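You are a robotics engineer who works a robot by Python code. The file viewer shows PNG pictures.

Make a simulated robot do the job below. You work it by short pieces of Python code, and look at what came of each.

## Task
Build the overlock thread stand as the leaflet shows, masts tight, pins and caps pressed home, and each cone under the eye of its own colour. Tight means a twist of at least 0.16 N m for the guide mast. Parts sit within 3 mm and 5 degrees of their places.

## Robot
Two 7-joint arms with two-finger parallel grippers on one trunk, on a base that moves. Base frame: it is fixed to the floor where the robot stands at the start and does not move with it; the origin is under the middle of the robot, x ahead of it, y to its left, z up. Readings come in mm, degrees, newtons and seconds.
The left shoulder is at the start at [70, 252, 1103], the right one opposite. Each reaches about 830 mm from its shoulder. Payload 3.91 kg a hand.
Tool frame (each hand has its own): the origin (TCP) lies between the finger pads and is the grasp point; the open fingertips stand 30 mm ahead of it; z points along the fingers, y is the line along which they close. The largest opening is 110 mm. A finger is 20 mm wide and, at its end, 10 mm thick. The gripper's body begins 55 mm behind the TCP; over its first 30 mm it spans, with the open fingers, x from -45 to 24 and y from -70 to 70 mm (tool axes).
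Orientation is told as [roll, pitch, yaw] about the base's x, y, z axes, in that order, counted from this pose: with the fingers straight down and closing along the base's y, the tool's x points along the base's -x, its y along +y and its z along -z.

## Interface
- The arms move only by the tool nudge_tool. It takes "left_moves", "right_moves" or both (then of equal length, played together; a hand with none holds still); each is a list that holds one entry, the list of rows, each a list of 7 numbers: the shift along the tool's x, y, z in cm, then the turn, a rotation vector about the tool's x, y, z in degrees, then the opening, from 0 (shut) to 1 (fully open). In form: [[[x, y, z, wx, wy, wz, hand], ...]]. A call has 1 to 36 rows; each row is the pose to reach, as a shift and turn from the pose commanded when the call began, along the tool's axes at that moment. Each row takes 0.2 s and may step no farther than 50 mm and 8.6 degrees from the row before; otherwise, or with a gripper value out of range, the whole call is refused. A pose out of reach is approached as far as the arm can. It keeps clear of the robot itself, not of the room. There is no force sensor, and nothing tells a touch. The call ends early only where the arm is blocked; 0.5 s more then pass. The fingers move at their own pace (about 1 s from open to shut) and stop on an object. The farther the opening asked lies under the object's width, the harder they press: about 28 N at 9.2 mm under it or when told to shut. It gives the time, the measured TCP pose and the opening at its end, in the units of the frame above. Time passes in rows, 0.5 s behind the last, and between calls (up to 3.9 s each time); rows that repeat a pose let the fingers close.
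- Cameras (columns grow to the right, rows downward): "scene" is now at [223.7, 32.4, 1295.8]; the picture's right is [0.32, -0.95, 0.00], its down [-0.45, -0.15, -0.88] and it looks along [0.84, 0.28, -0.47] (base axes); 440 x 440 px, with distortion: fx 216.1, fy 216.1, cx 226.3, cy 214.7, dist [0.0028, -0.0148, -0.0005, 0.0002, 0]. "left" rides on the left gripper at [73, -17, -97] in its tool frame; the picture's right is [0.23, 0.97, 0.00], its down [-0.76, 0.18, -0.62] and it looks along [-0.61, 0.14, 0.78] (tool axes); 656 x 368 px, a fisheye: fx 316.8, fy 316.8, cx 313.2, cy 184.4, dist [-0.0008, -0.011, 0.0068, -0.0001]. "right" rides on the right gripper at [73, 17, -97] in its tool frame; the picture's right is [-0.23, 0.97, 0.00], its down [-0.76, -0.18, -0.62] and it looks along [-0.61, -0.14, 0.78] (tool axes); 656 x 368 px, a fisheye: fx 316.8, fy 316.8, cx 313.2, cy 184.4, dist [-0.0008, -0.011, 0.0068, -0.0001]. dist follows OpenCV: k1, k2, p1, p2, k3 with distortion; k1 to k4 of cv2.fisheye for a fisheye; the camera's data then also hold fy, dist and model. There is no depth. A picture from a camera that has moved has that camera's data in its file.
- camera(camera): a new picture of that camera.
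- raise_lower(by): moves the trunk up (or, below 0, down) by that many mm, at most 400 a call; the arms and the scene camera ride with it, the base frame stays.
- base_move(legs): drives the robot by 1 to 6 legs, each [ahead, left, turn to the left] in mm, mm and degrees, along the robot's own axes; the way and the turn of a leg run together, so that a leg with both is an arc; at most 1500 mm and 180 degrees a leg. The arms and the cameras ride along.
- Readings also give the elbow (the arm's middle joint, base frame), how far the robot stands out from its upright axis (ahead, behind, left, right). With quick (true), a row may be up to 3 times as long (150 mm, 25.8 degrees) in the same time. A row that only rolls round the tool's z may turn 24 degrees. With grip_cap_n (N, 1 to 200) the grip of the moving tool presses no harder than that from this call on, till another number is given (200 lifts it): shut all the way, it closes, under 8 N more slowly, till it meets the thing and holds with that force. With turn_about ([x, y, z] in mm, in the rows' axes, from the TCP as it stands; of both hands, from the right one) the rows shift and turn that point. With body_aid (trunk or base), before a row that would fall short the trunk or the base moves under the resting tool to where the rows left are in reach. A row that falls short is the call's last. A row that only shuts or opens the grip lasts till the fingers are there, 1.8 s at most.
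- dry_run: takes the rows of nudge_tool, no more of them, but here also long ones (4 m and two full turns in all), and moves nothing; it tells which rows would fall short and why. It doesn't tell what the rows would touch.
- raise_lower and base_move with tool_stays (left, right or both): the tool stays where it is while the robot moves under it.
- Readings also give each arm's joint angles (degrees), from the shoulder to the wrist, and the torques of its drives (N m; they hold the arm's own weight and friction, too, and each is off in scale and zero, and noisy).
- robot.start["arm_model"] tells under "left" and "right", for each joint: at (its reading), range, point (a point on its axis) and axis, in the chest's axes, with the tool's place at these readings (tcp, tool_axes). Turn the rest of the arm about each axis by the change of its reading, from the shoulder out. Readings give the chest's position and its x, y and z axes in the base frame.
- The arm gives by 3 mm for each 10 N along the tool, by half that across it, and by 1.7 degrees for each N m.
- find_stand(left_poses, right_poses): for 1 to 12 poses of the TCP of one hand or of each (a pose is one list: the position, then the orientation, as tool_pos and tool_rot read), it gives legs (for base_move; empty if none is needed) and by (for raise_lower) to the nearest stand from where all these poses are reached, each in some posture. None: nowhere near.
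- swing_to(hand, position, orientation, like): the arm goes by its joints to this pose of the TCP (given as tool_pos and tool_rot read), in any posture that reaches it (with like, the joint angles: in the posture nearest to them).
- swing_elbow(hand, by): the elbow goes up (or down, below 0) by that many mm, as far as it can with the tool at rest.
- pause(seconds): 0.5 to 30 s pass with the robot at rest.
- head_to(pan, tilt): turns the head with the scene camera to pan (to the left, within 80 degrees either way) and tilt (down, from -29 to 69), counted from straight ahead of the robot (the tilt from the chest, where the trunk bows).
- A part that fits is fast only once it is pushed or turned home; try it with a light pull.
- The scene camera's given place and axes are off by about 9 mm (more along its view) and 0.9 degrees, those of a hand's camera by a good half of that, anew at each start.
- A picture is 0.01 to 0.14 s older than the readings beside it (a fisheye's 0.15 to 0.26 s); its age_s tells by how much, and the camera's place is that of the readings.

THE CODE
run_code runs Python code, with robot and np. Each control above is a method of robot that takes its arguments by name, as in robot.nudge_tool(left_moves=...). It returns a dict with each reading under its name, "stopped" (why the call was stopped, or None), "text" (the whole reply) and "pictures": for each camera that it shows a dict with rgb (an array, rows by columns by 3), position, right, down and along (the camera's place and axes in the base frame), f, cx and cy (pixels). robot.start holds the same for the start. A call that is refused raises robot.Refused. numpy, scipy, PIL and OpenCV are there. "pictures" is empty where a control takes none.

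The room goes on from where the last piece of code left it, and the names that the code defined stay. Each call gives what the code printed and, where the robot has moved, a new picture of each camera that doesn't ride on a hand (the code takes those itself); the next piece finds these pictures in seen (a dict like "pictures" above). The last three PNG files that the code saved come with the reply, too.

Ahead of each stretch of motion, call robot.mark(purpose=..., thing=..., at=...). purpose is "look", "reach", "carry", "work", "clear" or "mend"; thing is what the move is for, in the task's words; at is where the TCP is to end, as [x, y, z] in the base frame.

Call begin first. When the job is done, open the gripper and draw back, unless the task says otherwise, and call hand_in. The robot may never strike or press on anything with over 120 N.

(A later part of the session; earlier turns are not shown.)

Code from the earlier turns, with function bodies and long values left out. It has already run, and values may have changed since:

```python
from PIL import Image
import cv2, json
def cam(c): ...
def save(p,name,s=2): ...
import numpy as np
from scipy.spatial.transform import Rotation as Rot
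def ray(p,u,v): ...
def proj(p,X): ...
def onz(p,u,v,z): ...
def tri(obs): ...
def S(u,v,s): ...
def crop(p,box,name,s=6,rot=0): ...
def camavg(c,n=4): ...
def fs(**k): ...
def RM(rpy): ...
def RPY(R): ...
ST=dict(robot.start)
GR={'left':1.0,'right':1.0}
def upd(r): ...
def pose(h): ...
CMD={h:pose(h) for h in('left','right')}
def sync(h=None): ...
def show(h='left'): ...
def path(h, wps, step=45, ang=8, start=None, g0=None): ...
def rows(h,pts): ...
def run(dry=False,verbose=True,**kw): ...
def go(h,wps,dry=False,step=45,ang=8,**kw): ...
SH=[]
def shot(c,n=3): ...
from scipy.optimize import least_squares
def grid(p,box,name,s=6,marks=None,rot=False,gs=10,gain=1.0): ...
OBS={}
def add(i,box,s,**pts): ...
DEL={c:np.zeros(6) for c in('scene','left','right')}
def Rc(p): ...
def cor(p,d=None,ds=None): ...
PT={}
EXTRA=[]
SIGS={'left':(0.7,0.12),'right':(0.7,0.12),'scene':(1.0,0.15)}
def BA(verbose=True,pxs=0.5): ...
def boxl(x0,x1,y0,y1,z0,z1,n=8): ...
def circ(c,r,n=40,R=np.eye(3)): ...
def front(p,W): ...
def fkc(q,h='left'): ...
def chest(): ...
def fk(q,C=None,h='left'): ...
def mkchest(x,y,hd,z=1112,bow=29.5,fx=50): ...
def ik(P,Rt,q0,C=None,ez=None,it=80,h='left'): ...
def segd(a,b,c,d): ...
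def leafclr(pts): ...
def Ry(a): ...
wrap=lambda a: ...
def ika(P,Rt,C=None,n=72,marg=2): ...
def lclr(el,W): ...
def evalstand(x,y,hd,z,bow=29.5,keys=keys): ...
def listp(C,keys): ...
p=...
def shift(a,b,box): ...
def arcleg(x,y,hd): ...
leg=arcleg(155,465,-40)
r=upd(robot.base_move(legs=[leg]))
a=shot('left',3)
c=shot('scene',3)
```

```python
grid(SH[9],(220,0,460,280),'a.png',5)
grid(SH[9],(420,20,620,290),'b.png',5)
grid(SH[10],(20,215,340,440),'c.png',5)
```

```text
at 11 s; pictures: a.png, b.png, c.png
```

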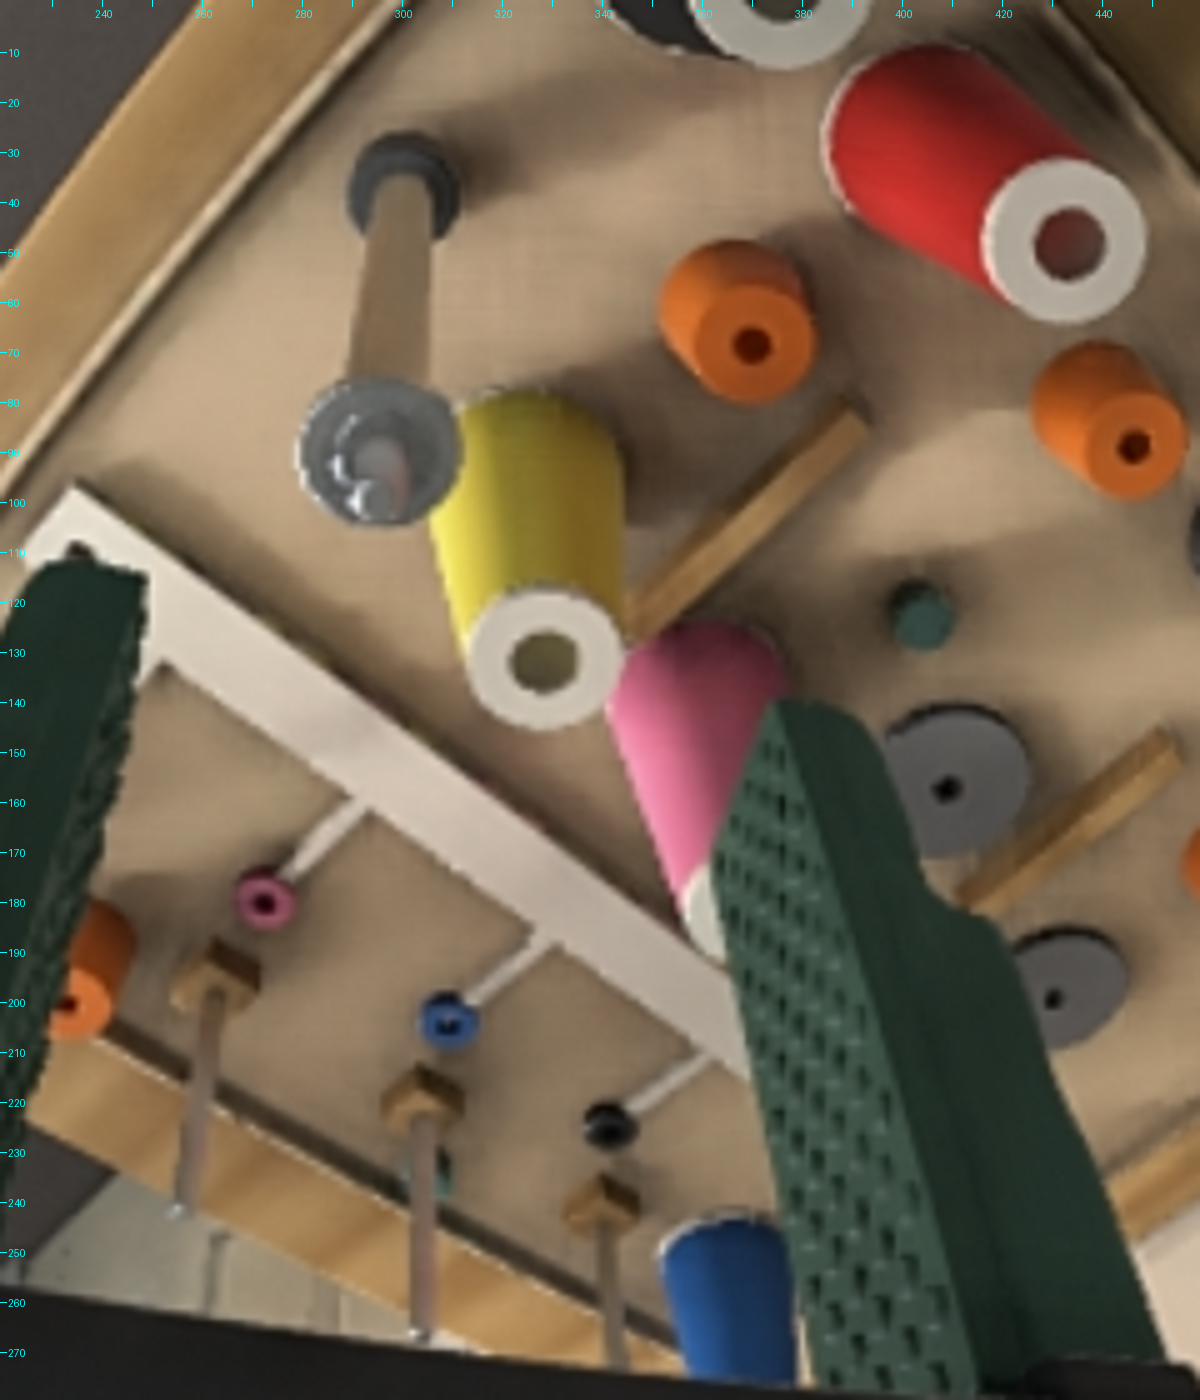

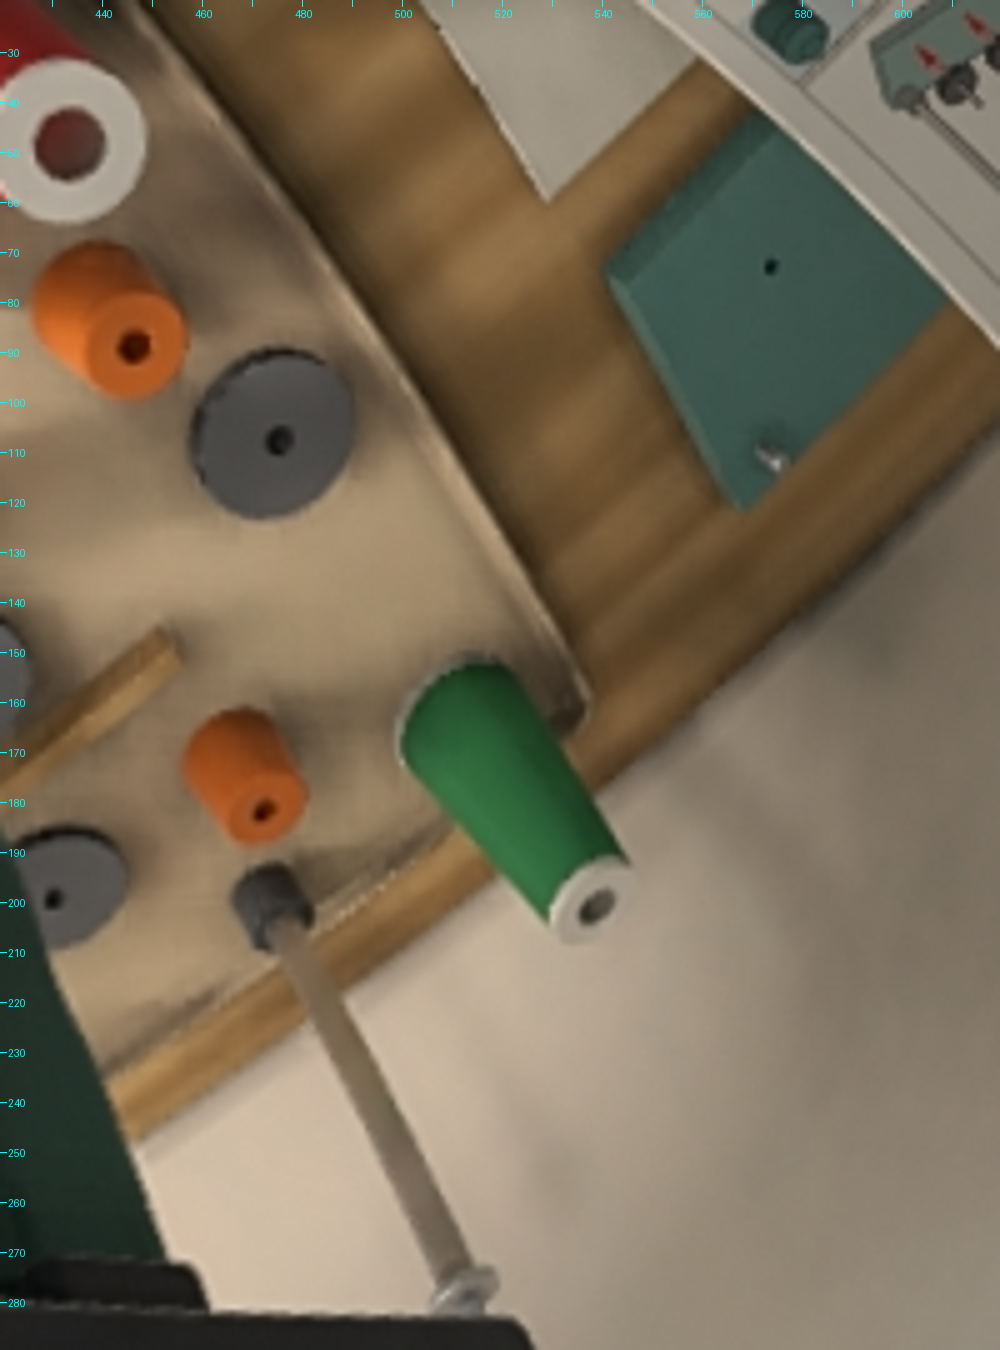

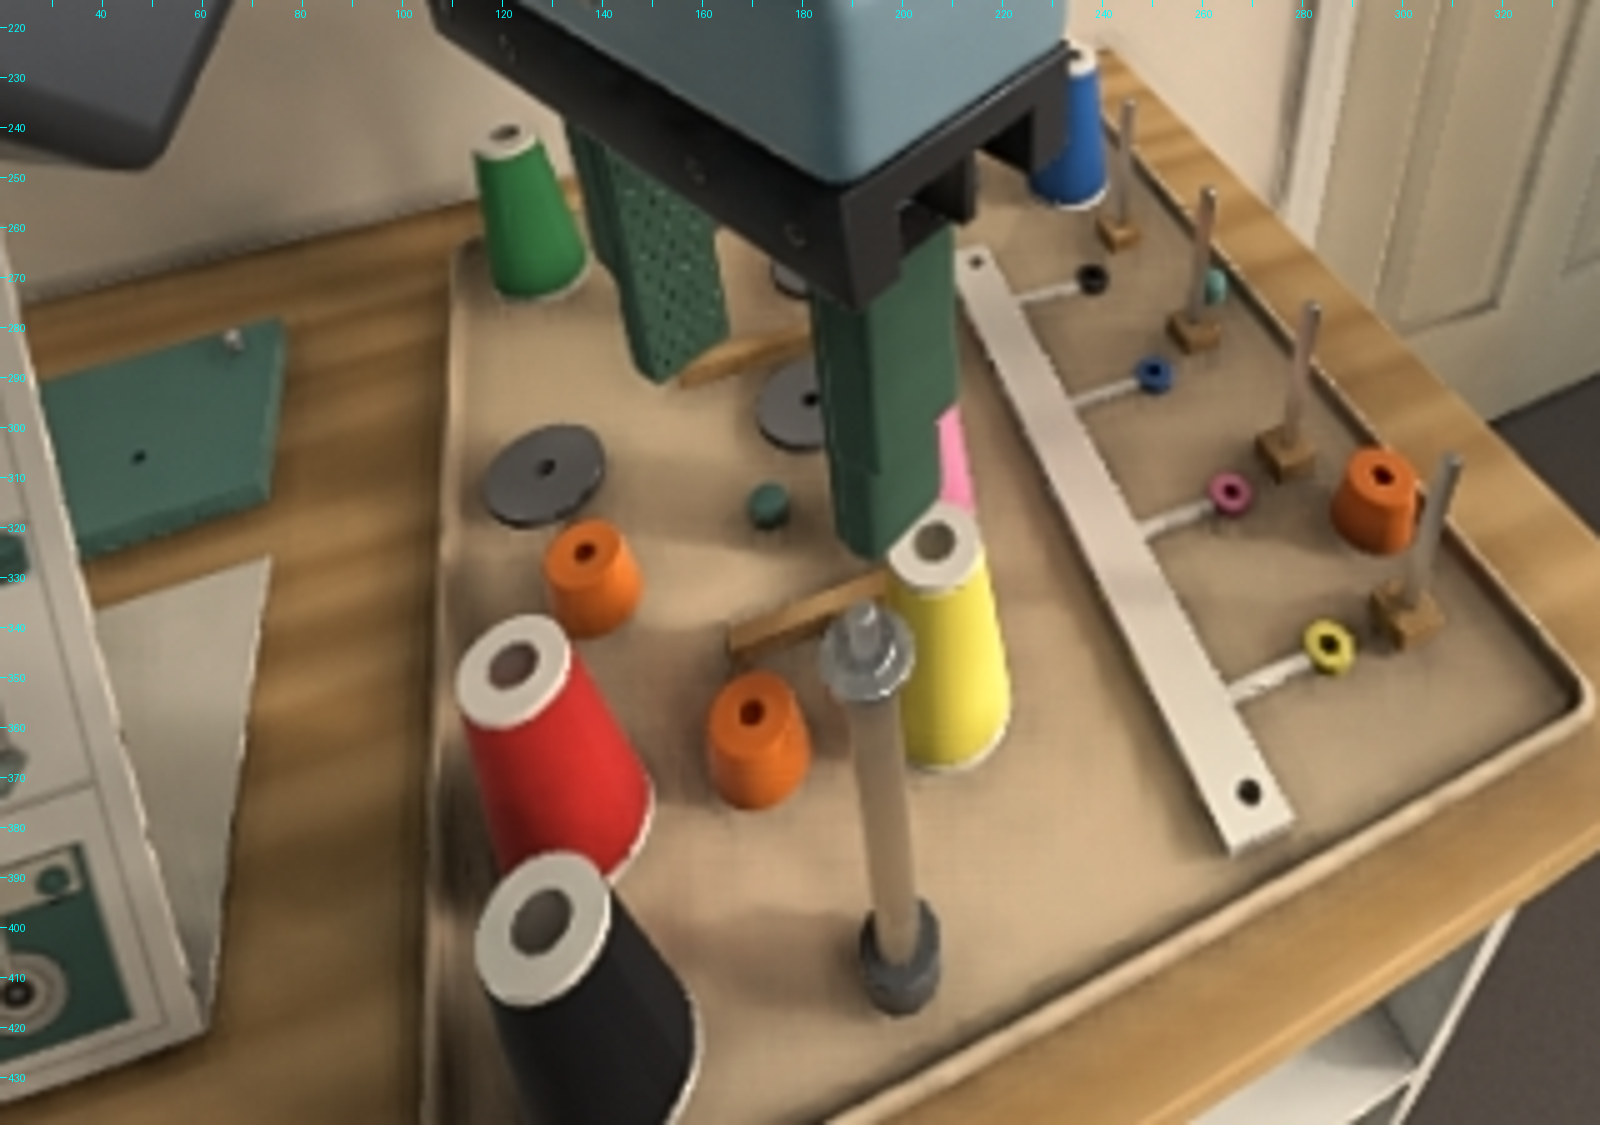

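```python
add(9,(220,0),5,cR=(1069,244),cY=(544,661),HA=(752,344),HB=(1133,447),cap1=(924,624),d2=(947,788),d3=(1053,999),eP=(264,903),eB=(448,1025),eK=(610,1131),HD=(68,1003),m1=(377,497),p2=(181,1210),p3=(422,1336))
add(9,(420,20),5,d1=(280,440),HC=(264,811),cG=(596,906),h4=(770,266),sR=(777,463),easel=(548,203))
add(10,(20,215),5,cG=(506,133),d1=(546,467),d2=(811,400),HB=(585,552),HA=(751,712),cR=(513,665),cK=(541,920),cY=(934,541),HD=(1382,475),bh1=(1249,792),bh2=(976,262),eY=(1329,644),eP=(1231,491),eB=(1153,371),eK=(1092,275),p1=(1452,459),p2=(1312,306),p3=(1208,190),p4=(1129,103),m1=(865,608),cap1=(769,499),h4=(139,457),sR=(233,336),easel=(271,555),cB=(1075,56))
SH[6]['sig']=(3,.5); SH[3]['sig']=(2,.3)
OBS.pop((6,'m1'))
BA()
def cyl(c,r0,z0,z1,r1=None):
    r1=r0 if r1 is None else r1
    return [circ([c[0],c[1],z0],r0),circ([c[0],c[1],z1],r1)]
def sheet(items,name,s=8):
    ims=[]
    for k,(p,box,Ls) in enumerate(items):
        q=cor(p); grid(p,box,'/tmp/t%d.png'%k,s,[proj(q,a) for a in Ls],gain=1.2); ims.append(Image.open('/tmp/t%d.png'%k))
    W=sum(i.width for i in ims); H=max(i.height for i in ims); o=Image.new('RGB',(W,H)); x=0
    for i in ims: o.paste(i,(x,0)); x+=i.width
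    o.save(name)
def around(p,X,m=12):
    uv=np.atleast_2d(proj(cor(p),np.vstack(X))); a=uv.min(0)-m; b=uv.max(0)+m
    return (int(max(0,a[0])),int(max(0,a[1])),int(min(b[0],p['rgb'].shape[1])),int(min(b[1],p['rgb'].shape[0])))
m=PT['m1']; Ls=cyl(m,3,m[2]-16,m[2])+cyl(m,11,m[2]-20,m[2]-16)+cyl(m,13,805,825)
sheet([(SH[i],around(SH[i],Ls,6),Ls) for i in(6,7,9,10)],'a.png',7)
```

```text
scene [-6.04 15.5   8.22 -0.71  0.23 -0.54] +- [1.54 2.22 1.86 0.16 0.17 0.15]
left [ 0.87 -1.76  0.7  -0.15  0.71  0.41] +- [1.19 1.59 1.9  0.12 0.13 0.13]
right [ 1.33  2.59 -6.79 -0.19 -0.22 -0.32] +- [1.6  1.91 2.32 0.15 0.16 0.15]
 shot 1 left rms 0.27 [-0.27 -0.22  0.35 -0.02  0.01 -0.05] []
 shot 2 right rms 0.44 [-0.08  0.2   0.12 -0.08 -0.02  0.01] []
 shot 3 left rms 0.32 [ 0.04 -0.61  1.67 -0.34  0.19 -0.16] []
 shot 4 scene rms 0.29 [ 0.42  0.52 -0.2   0.    0.03 -0.02] []
 shot 5 right rms 0.34 [ 0.09 -0.13  0.09  0.03  0.01  0.01] []
 shot 6 left rms 0.23 [-0.64  3.49 -1.55  0.34 -0.57  0.17] []
 shot 7 left rms 0.30 [-0.18 -0.33 -0.23  0.09 -0.05  0.01] []
 shot 9 left rms 0.28 [ 0.62  0.09 -0.26  0.01 -0.02  0.02] []
 shot 10 scene rms 0.27 [-0.67  0.09 -0.14 -0.04  0.03  0.03] []
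HA [592.4 355.5 839.4] [1.5 1.3 2.3]
HB [684.2 412.7 839.4] [1.7 1.5 2.3]
HC [857.6 359.  839.3] [2.4 1.7 2.3]
HD [593.5  64.5 839.3] [1.5 1.3 2.3]
bh1 [509.7 184.  815. ] [1.4 1.2 2.4]
bh2 [821.6 187.8 815. ] [2.3 1.6 2.4]
cB [879.  101.9 912. ] [2.8 2.  2.3]
cG [913.3 436.6 912.1] [2.7 1.9 2.3]
cK [515.5 416.3 912. ] [1.3 1.3 2.2]
cP [673.6 267.7 912. ] [1.7 1.4 2.2]
cR [593.3 424.4 912. ] [1.5 1.4 2.2]
cY [586.8 282.  912.1] [1.4 1.3 2.2]
cap1 [699.6 333.6 816.5] [2.8 1.5 3.5]
cap2 [754.9  64.  816.5] [4.3 2.1 3.5]
d1 [756.9 433.6 815.6] [2.  1.6 2.4]
d2 [752.5 302.9 815.6] [2.  1.5 2.4]
d3 [856.8 277.9 815.7] [2.4 1.7 2.4]
d4 [911.6 182.2 815.7] [2.9 2.  2.4]
eB [705.8 124.8 815.1] [1.9 1.4 2.4]
eK [784.9 126.1 815. ] [2.2 1.6 2.4]
eP [626.2 123.8 815.1] [1.6 1.3 2.3]
eY [546.4 122.6 815.1] [1.4 1.2 2.3]
easel [761.4 557.1 803.9] [3.7 2.4 4.2]
h3 [821.8 701.1 819.8] [4.3 4.3 3.3]
h4 [828.7 621.1 819.8] [3.5 2.9 3.3]
lBL [544.1 961.8 807.3] [3.4 4.7 3.6]
lBR [566.7 542.7 812.6] [2.6 2.2 3.9]
lTL [ 695.1  973.7 1066.7] [ 9.8 15.8  4.3]
lTR [ 717.4  551.9 1067.6] [2.4 1.9 2.4]
m1 [ 507.6  320.5 1012.5] [1.2 1.2 2.2]
m2 [ 922.9  333.9 1012.6] [4.2 3.2 2.2]
p1 [546.2  82.3 914.6] [1.4 1.2 2.2]
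p2 [635.9  85.7 914.5] [1.5 1.3 2.3]
p3 [726.7  88.6 914.6] [1.9 1.6 2.3]
p4 [814.6  93.1 914.6] [2.5 1.9 2.3]
sR [896.  592.3 826.7] [3.8 2.8 3.2]
at 11 s; pictures: t2.png, t3.png, a.png
```

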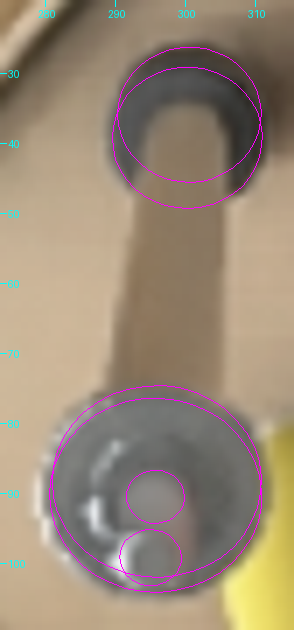

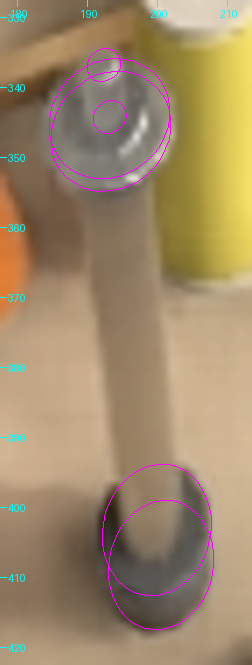

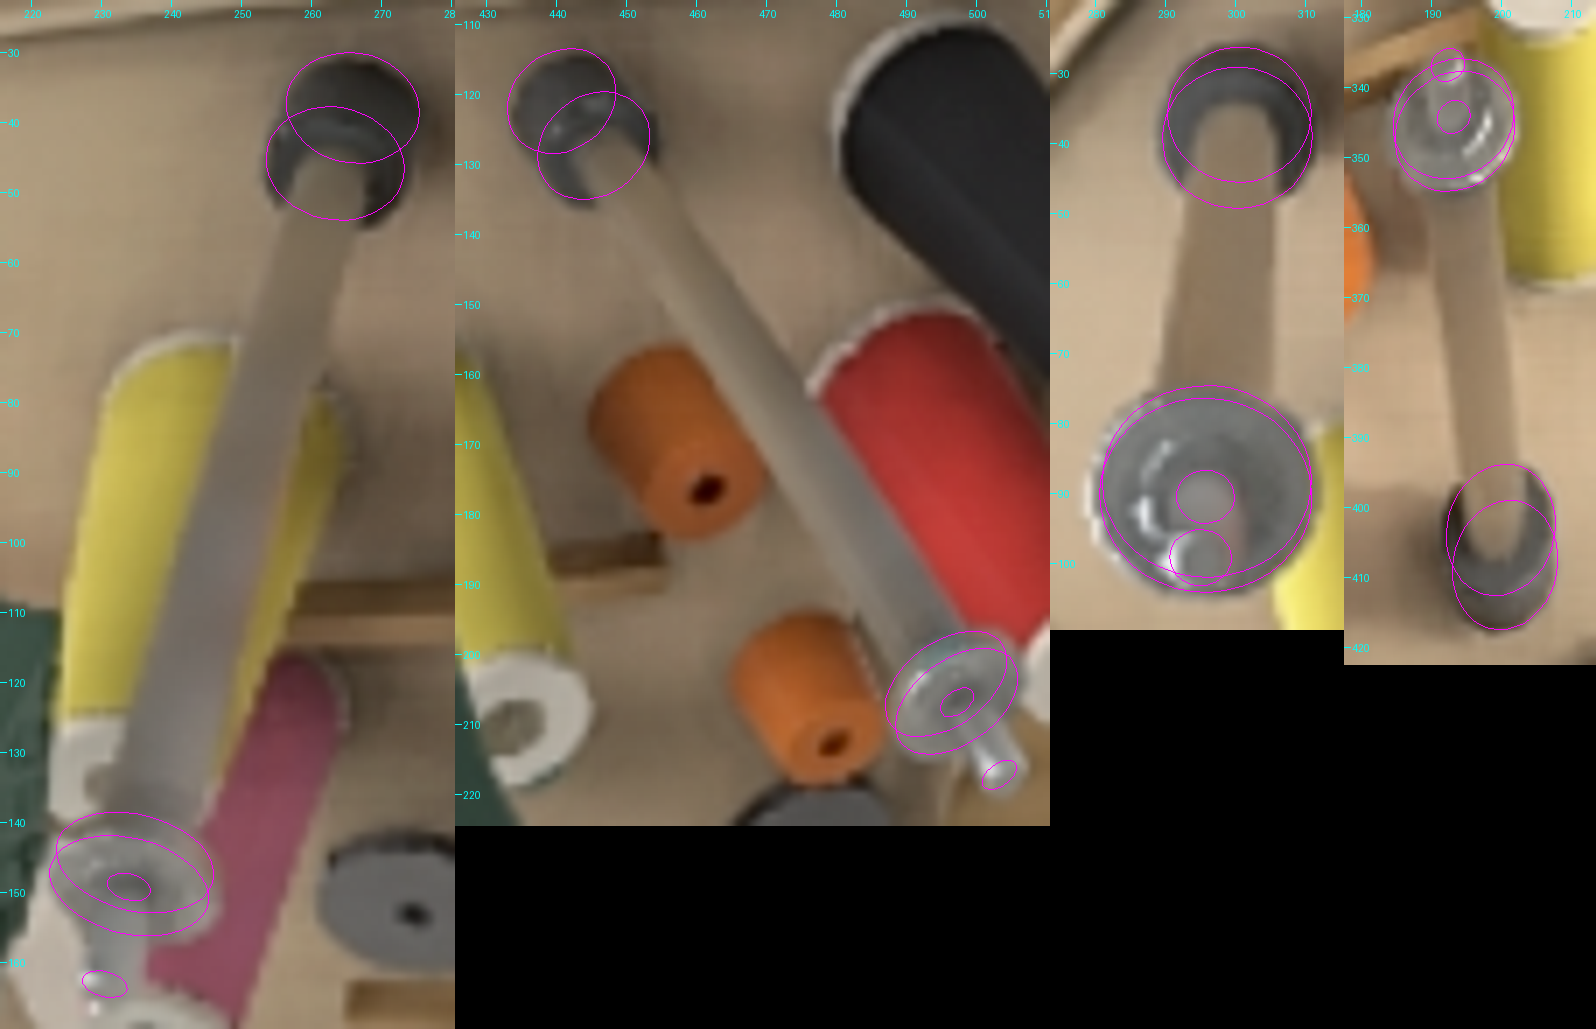

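```python
def sheet(items,name,s=8,gain=1.2):
    import io
    ims=[]
    for k,(p,box,Ls) in enumerate(items):
        q=cor(p); b=io.BytesIO(); b.name='x.png'; grid(p,box,b,s,[proj(q,a) for a in Ls],gain=gain); b.seek(0); ims.append(Image.open(b).convert('RGB'))
    W=sum(i.width for i in ims); H=max(i.height for i in ims); o=Image.new('RGB',(W,H)); x=0
    for i in ims: o.paste(i,(x,0)); x+=i.width
    o.save(name)
def rows(h,pts):
    p,R=CMD[h]; o=[]; last=np.zeros(3)
    for q,Q,g in pts:
        rv=np.degrees(Rot.from_matrix(R.T@Q).as_rotvec()); n=np.linalg.norm(rv)
        if n>1e-6:
            alt=rv*(n-360)/n
            if np.linalg.norm(alt-last)<np.linalg.norm(rv-last): rv=alt
        last=rv
        o.append([float(x) for x in list(R.T@(q-p)/10)+list(rv)+[min(1,max(0,g))]])
    return o
def sm(wps,h='left',v=46,a=7.8,blend=35,vend=0.12,v0=0.45,start=None):
    """wps: (pos, rpy or yaw, opening mm[, speed mm/row]); smooth rows with rounded corners"""
    p,R=start or CMD[h]; cur=np.concatenate([p,RPY(R),[GR[h]*110]]); K=[cur]; sp=[]
    for w in wps:
        n=K[-1].copy()
        if w[0] is not None: n[:3]=w[0]
        if len(w)>1 and w[1] is not None: n[3:6]=[0,0,w[1]] if np.ndim(w[1])==0 else w[1]
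        if len(w)>2 and w[2] is not None: n[6]=w[2]
        sp.append(w[3] if len(w)>3 else v); K.append(n)
    D=[K[0]]; V=[]
    def lin(x,y,s_):
        for t in np.linspace(0,1,41)[1:]: D.append(x+(y-x)*t); V.append(s_)
    last=K[0]
    for i in range(1,len(K)):
        if i==len(K)-1: lin(last,K[i],sp[i-1]); break
        l0=np.linalg.norm((K[i]-K[i-1])[:3]); l1=np.linalg.norm((K[i+1]-K[i])[:3]); r=min(blend,l0*.45,l1*.45)
        A=K[i]+(K[i-1]-K[i])*(r/l0 if l0>1e-6 else 0); B=K[i]+(K[i+1]-K[i])*(r/l1 if l1>1e-6 else 0)
        lin(last,A,sp[i-1])
        for t in np.linspace(0,1,21)[1:]: D.append((1-t)**2*A+2*t*(1-t)*K[i]+t*t*B); V.append(sp[i-1]*(1-t)+sp[i]*t)
        last=B
    D=np.array(D); d=np.diff(D,axis=0)
    c=np.maximum.reduce([np.linalg.norm(d[:,:3],axis=1)/np.array(V),np.linalg.norm(d[:,3:6],axis=1)/a,np.abs(d[:,6])/30,np.full(len(d),1e-9)])
    C=np.concatenate([[0],np.cumsum(c)]); T=C[-1]
    for n in range(1,400):
        w=np.ones(n); w[0]=min(w[0],v0) if n>1 else 1
        if n>1: w[-1]=vend
        if n>2: w[-2]=min(w[-2],0.55)
        if w.sum()>=T: break
    ss=np.cumsum(w)/w.sum()*T; out=[]
    for s_ in ss:
        x=np.array([np.interp(s_,C,D[:,j]) for j in range(7)]); out.append((x[:3],RM(x[3:6]),x[6]/110))
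    return out
def mv(wps,dry=False,h='left',**kw):
    k={n:kw.pop(n) for n in('v','a','blend','vend','v0') if n in kw}
    return run(dry=dry,**{h:sm(wps,h,**k)},**kw)
def grip(w,h='left',**kw):
    return run(**{h:[(CMD[h][0],CMD[h][1],w/110)]},**kw)
def W2T(p,X,which='cmd'):
    tp,tR=p[which]; return (np.array(X)-tp)@tR
GR['left']=0.5
m=PT['m1']
W=[([m[0],m[1],1060],-60,50),([m[0],m[1],999],-60,50,25)]
mv(W,dry=True)
```

```text
every row is in reach
at 11 s; pictures: scene
```

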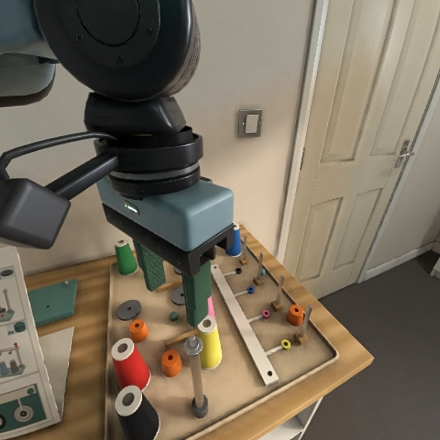

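```python
robot.mark(purpose='reach',thing='guide mast',at=[m[0],m[1],999])
mv(W)
a=shot('left',3); c=shot('scene',3); print(a['id'],c['id'])
Ls=cyl(m,4,997,1015)+cyl(m,12,993,997)+cyl(m,13.5,807,827)
tp,tR=pose('left'); F=[tp+x@tR.T for x in boxl(-10,10,25,25.1,30,-30)+boxl(-10,10,-25,-25.1,30,-30)]
grid(a,(160,0,460,280),'a.png',4,[proj(cor(a),x) for x in Ls+F])
sheet([(c,around(c,Ls+F,15),Ls+F)],'b.png',7)
print(W2T(a,[m[0],m[1],995]),W2T(a,[m[0],m[1],995],'tool'),W2T(a,a['position']),W2T(a,a['position'],'tool'))
```

```text
left t 12.7 pos [506.2 321.2 998.7] rot [  0.2  -0.1 -59.9] w 50.0 | meas-cmd [-1.4  0.7 -0.3] [ 0.  -0.2  0.1] | stopped None
   q [-19.6, 146.4, 64.6, 129.4, 116.4, -70.1, 63.4] elbow [642.8, 582.5, 1283.7] tau [12.37, 1.19, 5.57, -4.27, -0.04, 0.18, 0.04]
11 12
[0. 0. 4.] [-1.3  0.8  3.7] [ 75.2 -16.8 -96.8] [ 73.7 -15.4 -97.3]
at 13 s; pictures: scene, a.png, b.png
```

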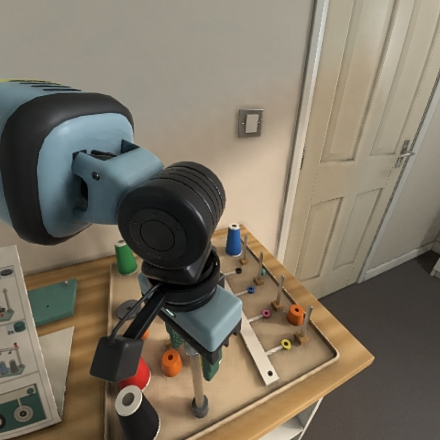

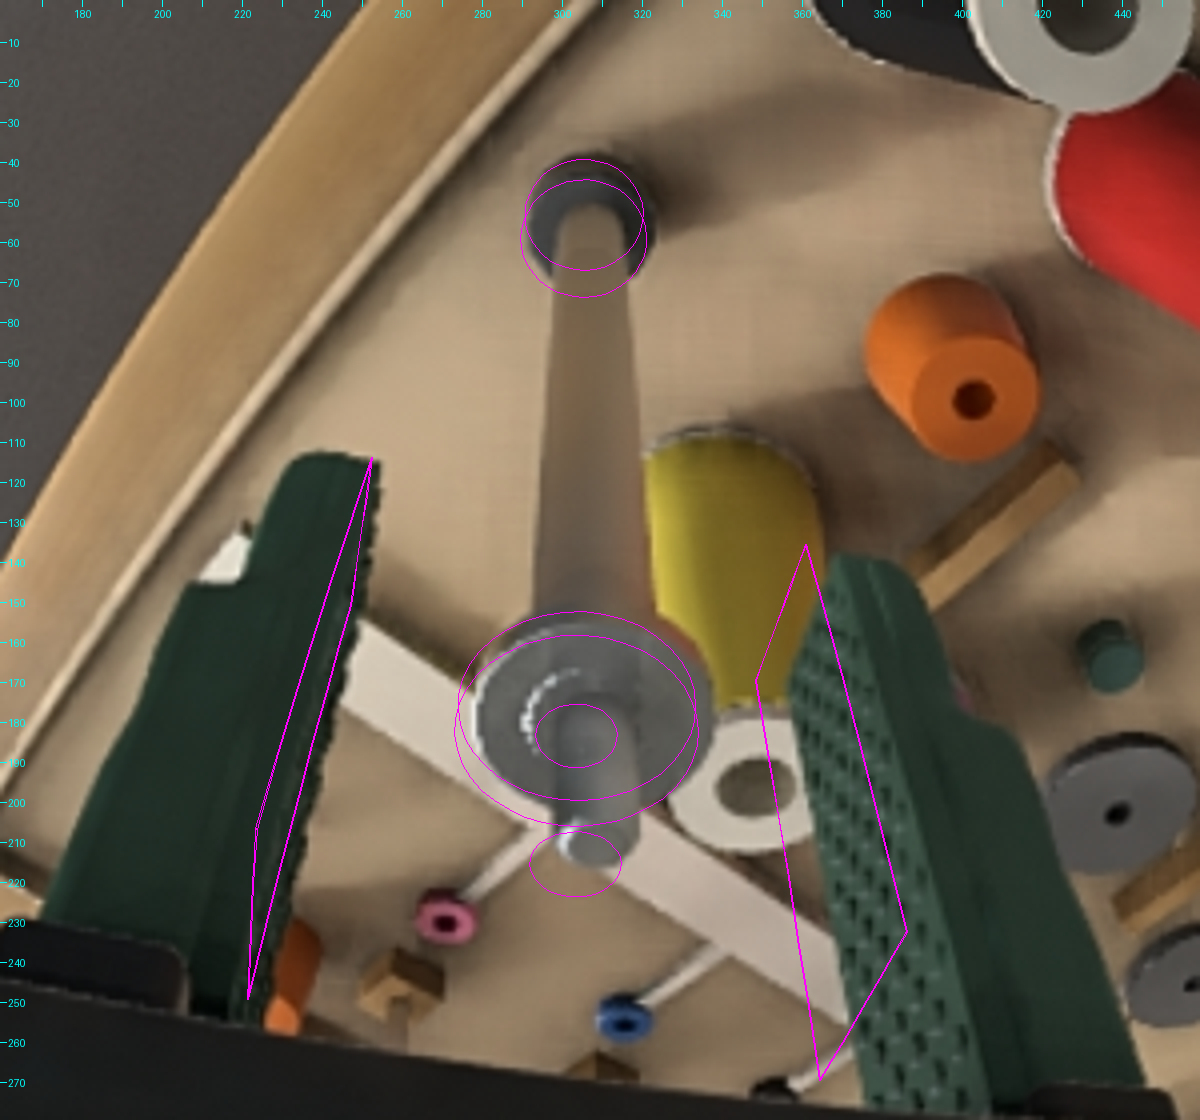

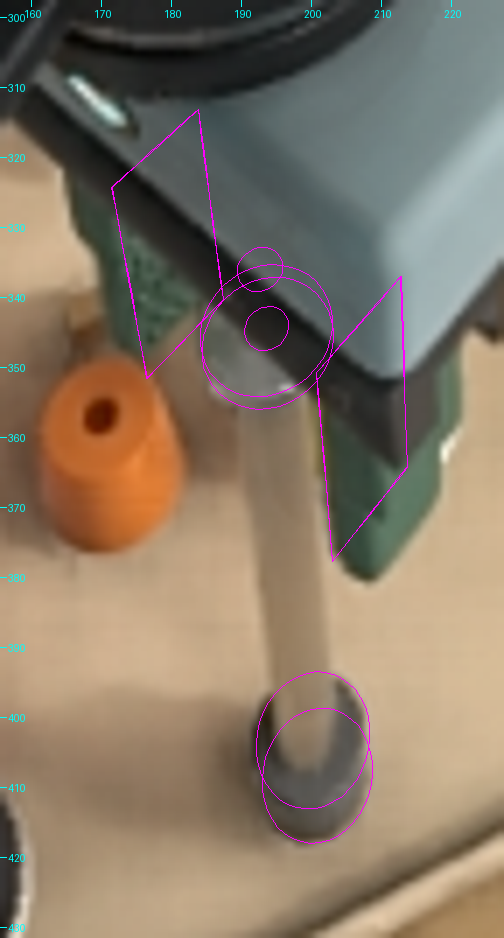

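```python
for p in SH:
    if p['cam']=='left':
        print(p['id'],p['w'],W2T(p,p['position'],'tool'),W2T(p,p['position']),np.round(Rot.from_matrix(p['tool'][1].T@Rc(p)).as_euler('zyx',degrees=True),2).tolist(),np.round(Rot.from_matrix(p['cmd'][1].T@Rc(p)).as_euler('zyx',degrees=True),2).tolist())
import io
def tiles(items,name,s=10,cols=4,gain=1.5):
    ims=[]
    for p,box,M in items:
        b=io.BytesIO(); b.name='x.png'; grid(p,box,b,s,M,gain=gain); b.seek(0); ims.append(Image.open(b).convert('RGB'))
    w=max(i.width for i in ims); h=max(i.height for i in ims); o=Image.new('RGB',(w*min(cols,len(ims)),h*((len(ims)+cols-1)//cols)))
    for k,i in enumerate(ims): o.paste(i,((k%cols)*w,(k//cols)*h))
    o.save(name)
tiles([(SH[3],(160,95,200,155),None),(SH[6],(195,100,235,160),None),(SH[9],(220,105,260,165),None),(SH[11],(225,105,265,165),None),
       (SH[3],(405,140,445,200),None),(SH[6],(375,135,415,195),None),(SH[9],(355,130,395,190),None),(SH[11],(350,130,390,190),None)],'a.png')
```

```text
1 110.2 [ 71.3 -15.4 -95. ] [ 71.3 -15.4 -95. ] [73.32, -37.45, -10.38] [73.32, -37.45, -10.38]
3 110.2 [ 72.9 -15.4 -96.3] [ 75.3 -14.5 -95.6] [73.59, -37.5, -10.2] [73.75, -37.62, -10.16]
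6 77.0 [ 71.3 -16.5 -97.5] [ 73.5 -17.9 -96.1] [73.2, -37.34, -10.31] [73.38, -37.06, -10.26]
7 55.3 [ 71.9 -15.7 -95.9] [ 69.5 -15.  -92.7] [73.43, -37.44, -10.16] [73.41, -37.54, -10.37]
9 55.3 [ 73.7 -17.8 -98.2] [ 73.7 -17.8 -98.2] [73.28, -37.4, -10.35] [73.28, -37.4, -10.35]
11 50.0 [ 73.7 -15.4 -97.3] [ 75.2 -16.8 -96.8] [73.22, -37.4, -10.37] [73.08, -37.48, -10.65]
at 13 s; pictures: a.png
```

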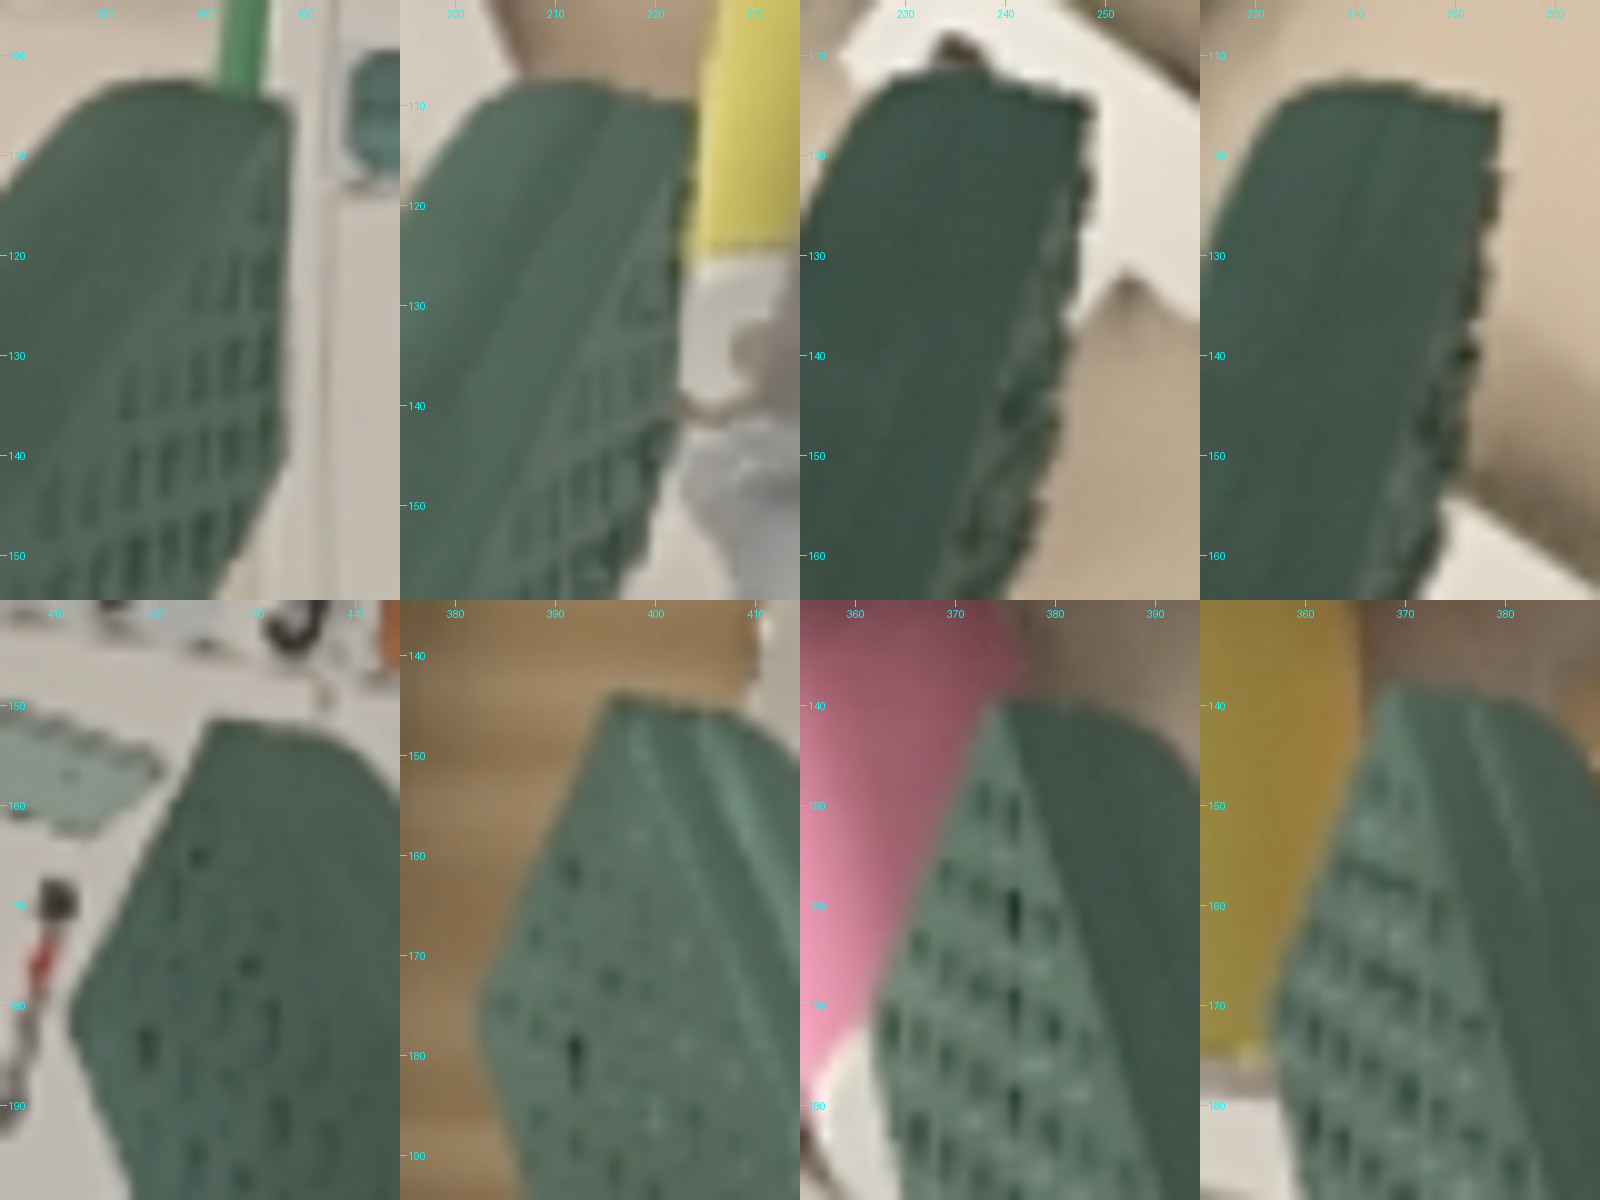

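```python
TN_R=Rot.from_euler('zyx',[73.3,-37.42,-10.3],degrees=True).as_matrix(); TN_p=np.array([72.8,-16.6,-96.9])
def setpose(p,pos,R): p['position']=pos; p['right'],p['down'],p['along']=R.T
def fuse(p):
    if p['cam']!='left' or 'fused' in p: return
    tp,tR=p['tool']; R=Rc(p); U,_,Vt=np.linalg.svd(R); R=U@Vt
    R2=R@TN_R.T; Rm=Rot.from_matrix([tR,R2]).mean().as_matrix()
    tpm=(tp+(p['position']-Rm@TN_p))/2
    p['fused']=(tpm,Rm); setpose(p,tpm+Rm@TN_p,Rm@TN_R)
for p in SH: fuse(p)
_shot=shot
def shot(c,n=3):
    p=_shot(c,n); fuse(p); return p
def tcam(p=None,d=None):
    q=dict(p if p is not None else SH[11]); setpose(q,TN_p,TN_R); return cor(q,d,np.zeros(6))
FO=[(110.2,-1,1,188.7,104.6),(110.2,-1,-1,188.2,140),(110.2,1,1,425.3,151.1),(110.2,1,-1,411,180.8),(77,-1,1,224.7,109.8),(77,1,1,395.3,143.6),(77,1,-1,381.6,175),
    (55.3,-1,1,249,114),(55.3,1,1,373.2,139),(55.3,1,-1,361.3,171.5),(50,-1,1,254.6,114.8),(50,-1,-1,251,151.5),(50,1,1,367.7,137.7),(50,1,-1,356.3,170.8)]
FO=np.array(FO)
def fres(d,a,dl,z=30):
    X=np.stack([FO[:,2]*a,FO[:,1]*(FO[:,0]/2+dl),np.full(len(FO),z)],1); return (proj(tcam(d=d),X)-FO[:,3:5])
sol=least_squares(lambda x:np.concatenate([fres(x[:6],x[6],x[7]).ravel()/.4,(x[3:6]-DEL['left'][3:])/.2,[x[7]/1.]]),np.r_[DEL['left'],9,0])
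with np.printoptions(precision=2):
    print(sol.x,np.sqrt(np.diag(np.linalg.inv(sol.jac.T@sol.jac))),np.abs(fres(sol.x[:6],*sol.x[6:])).max()); print(tcam(d=sol.x[:6])['position'],tcam()['position'])
FA,FD=sol.x[6:]
```

```text
[ 0.18 -2.73  3.38 -0.09  0.6   0.51  9.38  0.59] [0.47 0.49 0.61 0.19 0.17 0.08 0.07 0.16] 1.0715175865398407
[ 72.86 -16.43 -92.55] [ 73.91 -15.97 -95.25]
at 13 s; pictures: none, as the robot has not moved
```

```python
EXTRA[:]=[lambda X,D: fres(D['left'],FA,FD).ravel()/0.5]
SIGS['left']=(0.7,0.1)
add(11,(160,0),4,HA=(974,399),cY=(756,787),cap1=(1113,668),d2=(1117,814),eP=(445,923),eB=(624,1026),m1=(594,849))
add(12,(0,0),1,)
BA()
def tray(p,u,v,z):  # point in tool frame at tool z
    return onz(tcam(p),u,v,z)
a=SH[11]; T=tcam(); print(T['position'])
ca=cor(a); 
def toolpose(p):
    q=cor(p); T=tcam(); R=Rc(q)@Rc(T).T; return q['position']-R@T['position'],R
tp,tR=toolpose(a); print(tp,RPY(tR),(PT['m1']-tp)@tR)
m=PT['m1']; Ls=cyl(m,4,m[2]-19,m[2]-1)+cyl(m,12,m[2]-22,m[2]-19)+cyl(m,13.5,805,825)
F=[tp+x@tR.T for x in boxl(-10,10,25,25.1,30,-30)+boxl(-10,10,-25,-25.1,30,-30)]
grid(a,(210,20,400,240),'a.png',6,[proj(cor(a),x) for x in Ls+F])
```

```text
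scene [-5.45 17.22  9.88 -0.76  0.28 -0.49] +- [1.25 1.31 1.15 0.16 0.15 0.14]
left [-0.07 -2.93  3.41 -0.17  0.7   0.52] +- [0.29 0.27 0.25 0.1  0.11 0.07]
right [ 0.84  1.48 -4.86 -0.14 -0.23 -0.28] +- [1.43 1.28 1.61 0.15 0.15 0.13]
 shot 1 left rms 0.28 [-0.08 -0.04  0.12  0.01  0.01 -0.02] []
 shot 2 right rms 0.46 [-0.02  0.16  0.13 -0.08 -0.03 -0.01] []
 shot 3 left rms 0.32 [-1.   -0.42  0.69 -0.31  0.2  -0.29] []
 shot 4 scene rms 0.29 [ 0.22  0.41 -0.16  0.03  0.04 -0.01] []
 shot 5 right rms 0.34 [ 0.01 -0.11  0.02  0.03  0.02  0.02] []
 shot 6 left rms 0.23 [-1.03  3.75 -1.08  0.23 -0.49  0.19] []
 shot 7 left rms 0.29 [-0.07 -0.09 -0.27  0.06 -0.    0.01] []
 shot 9 left rms 0.31 [0.51 0.23 0.23 0.01 0.02 0.04] []
 shot 10 scene rms 0.25 [-0.43  0.04 -0.2  -0.06  0.04  0.01] []
 shot 11 left rms 0.33 [-0.05 -0.52 -0.08 -0.04 -0.1  -0.01] []
HA [592.2 354.4 837.5] [0.9 0.6 1.1]
HB [684.  411.4 837.4] [1.2 0.8 1.1]
HC [857.  357.5 837.4] [1.9 1.1 1.1]
HD [593.1  63.7 837.4] [1.  1.  1.1]
bh1 [509.6 183.2 813.1] [0.9 0.8 1.3]
bh2 [820.8 186.7 813.1] [1.9 1.1 1.3]
cB [878.  100.9 909.9] [2.4 1.7 1. ]
cG [912.5 434.8 910. ] [2.2 1.2 1. ]
cK [515.7 415.1 909.9] [0.7 0.6 0.9]
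cP [673.3 266.6 910. ] [1.2 0.9 0.9]
cR [593.4 423.1 910. ] [0.9 0.6 0.9]
cY [586.6 281.1 910. ] [0.8 0.6 0.9]
cap1 [699.4 332.3 814.8] [2.4 0.9 2.8]
cap2 [753.9  63.2 814.8] [4.1 1.9 2.8]
d1 [756.6 432.1 813.7] [1.5 0.9 1.3]
d2 [752.  301.7 813.7] [1.5 0.9 1.3]
d3 [856.  276.6 813.8] [1.9 1.1 1.3]
d4 [910.5 181.1 813.8] [2.5 1.6 1.3]
eB [705.2 123.8 813.1] [1.3 1.  1.2]
eK [784.2 125.2 813.1] [1.7 1.2 1.2]
eP [625.8 123.  813.1] [1.  0.9 1.1]
eY [546.1 121.8 813.1] [0.9 0.9 1.2]
easel [761.3 555.4 802. ] [3.4 2.  3.7]
h3 [821.  698.7 818.6] [3.8 3.8 2.7]
h4 [827.7 618.6 818.6] [3.  2.3 2.6]
lBL [544.2 958.7 806.6] [2.5 4.1 3.2]
lBR [566.8 541.4 810.9] [2.2 1.7 3.3]
lTL [ 696.8  973.5 1064.4] [ 9.5 15.3  3.7]
lTR [ 717.4  550.1 1065.3] [2.  1.2 1.1]
m1 [ 507.9  319.5 1010.6] [0.6 0.5 0.7]
m2 [ 921.3  331.7 1010.6] [3.8 2.8 0.8]
p1 [546.   81.5 912.5] [0.9 0.9 1. ]
p2 [635.6  84.9 912.4] [1.  0.9 1. ]
p3 [726.1  87.8 912.4] [1.5 1.3 1. ]
p4 [813.8  92.1 912.4] [2.1 1.5 1. ]
sR [894.8 589.9 825.5] [3.3 2.2 2.5]
[ 72.9 -16.7 -92.4]
[506.6 321.3 998.9] [  0.3  -0.2 -59.9] [ -2.3   0.3 -11.7]
at 13 s; pictures: a.png
```

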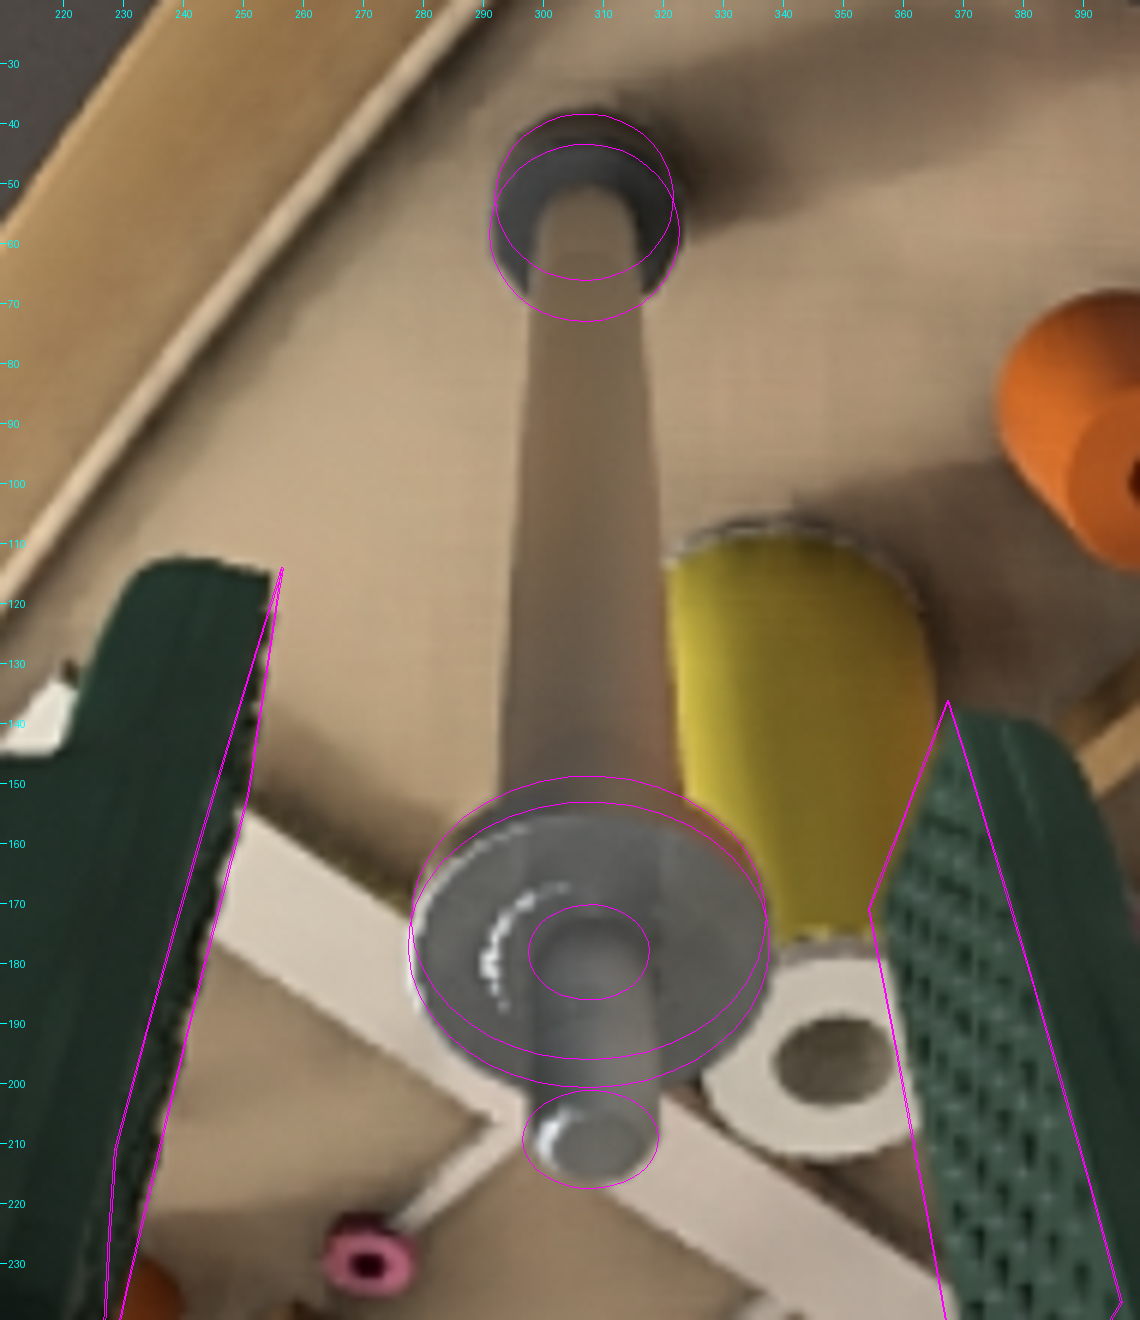

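```python
def rel(dx,dy,dz): return CMD['left'][0]+np.array([dx,dy,dz],float)
def relT(d): return CMD['left'][0]+CMD['left'][1]@np.array(d,float)
p1=relT([-2.3,0.3,0])
run(left=[(p1,CMD['left'][1],34/110),(p1,CMD['left'][1],0)],verbose=False)
grip(0)
a=shot('left',3)
robot.mark(purpose='carry',thing='guide mast',at=[510,320,1125])
mv([(rel(0,0,126),None,0,35)])
b=shot('left',3); print(a['id'],b['id'])
tiles([(a,(240,20,380,240),None),(b,(240,20,380,240),None)],'a.png',5,gain=1.2)
```

```text
left t 14.3 pos [508.6 319.4 999.4] rot [  0.4  -0.2 -59.9] w 23.3 | meas-cmd [-0.4  0.8  0.4] [ 0.  -0.4  0.1] | stopped None
   q [-20.7, 146.2, 65.6, 129.0, 115.7, -70.9, 63.7] elbow [646.7, 578.1, 1280.0] tau [11.69, 1.38, 5.57, -4.23, 0.07, 0.16, 0.04]
left t 15.8 pos [ 507.2  321.2 1126.4] rot [  0.3  -0.1 -59.9] w 23.3 | meas-cmd [-1.8  2.6  1.4] [ 0.1 -0.3  0.1] | stopped None
   q [-13.9, 144.6, 78.2, 117.7, 130.3, -88.1, 57.5] elbow [629.3, 604.4, 1306.3] tau [11.49, 1.0, 5.73, -5.4, -0.15, 0.26, 0.06]
13 14
at 16 s; pictures: scene, a.png
```

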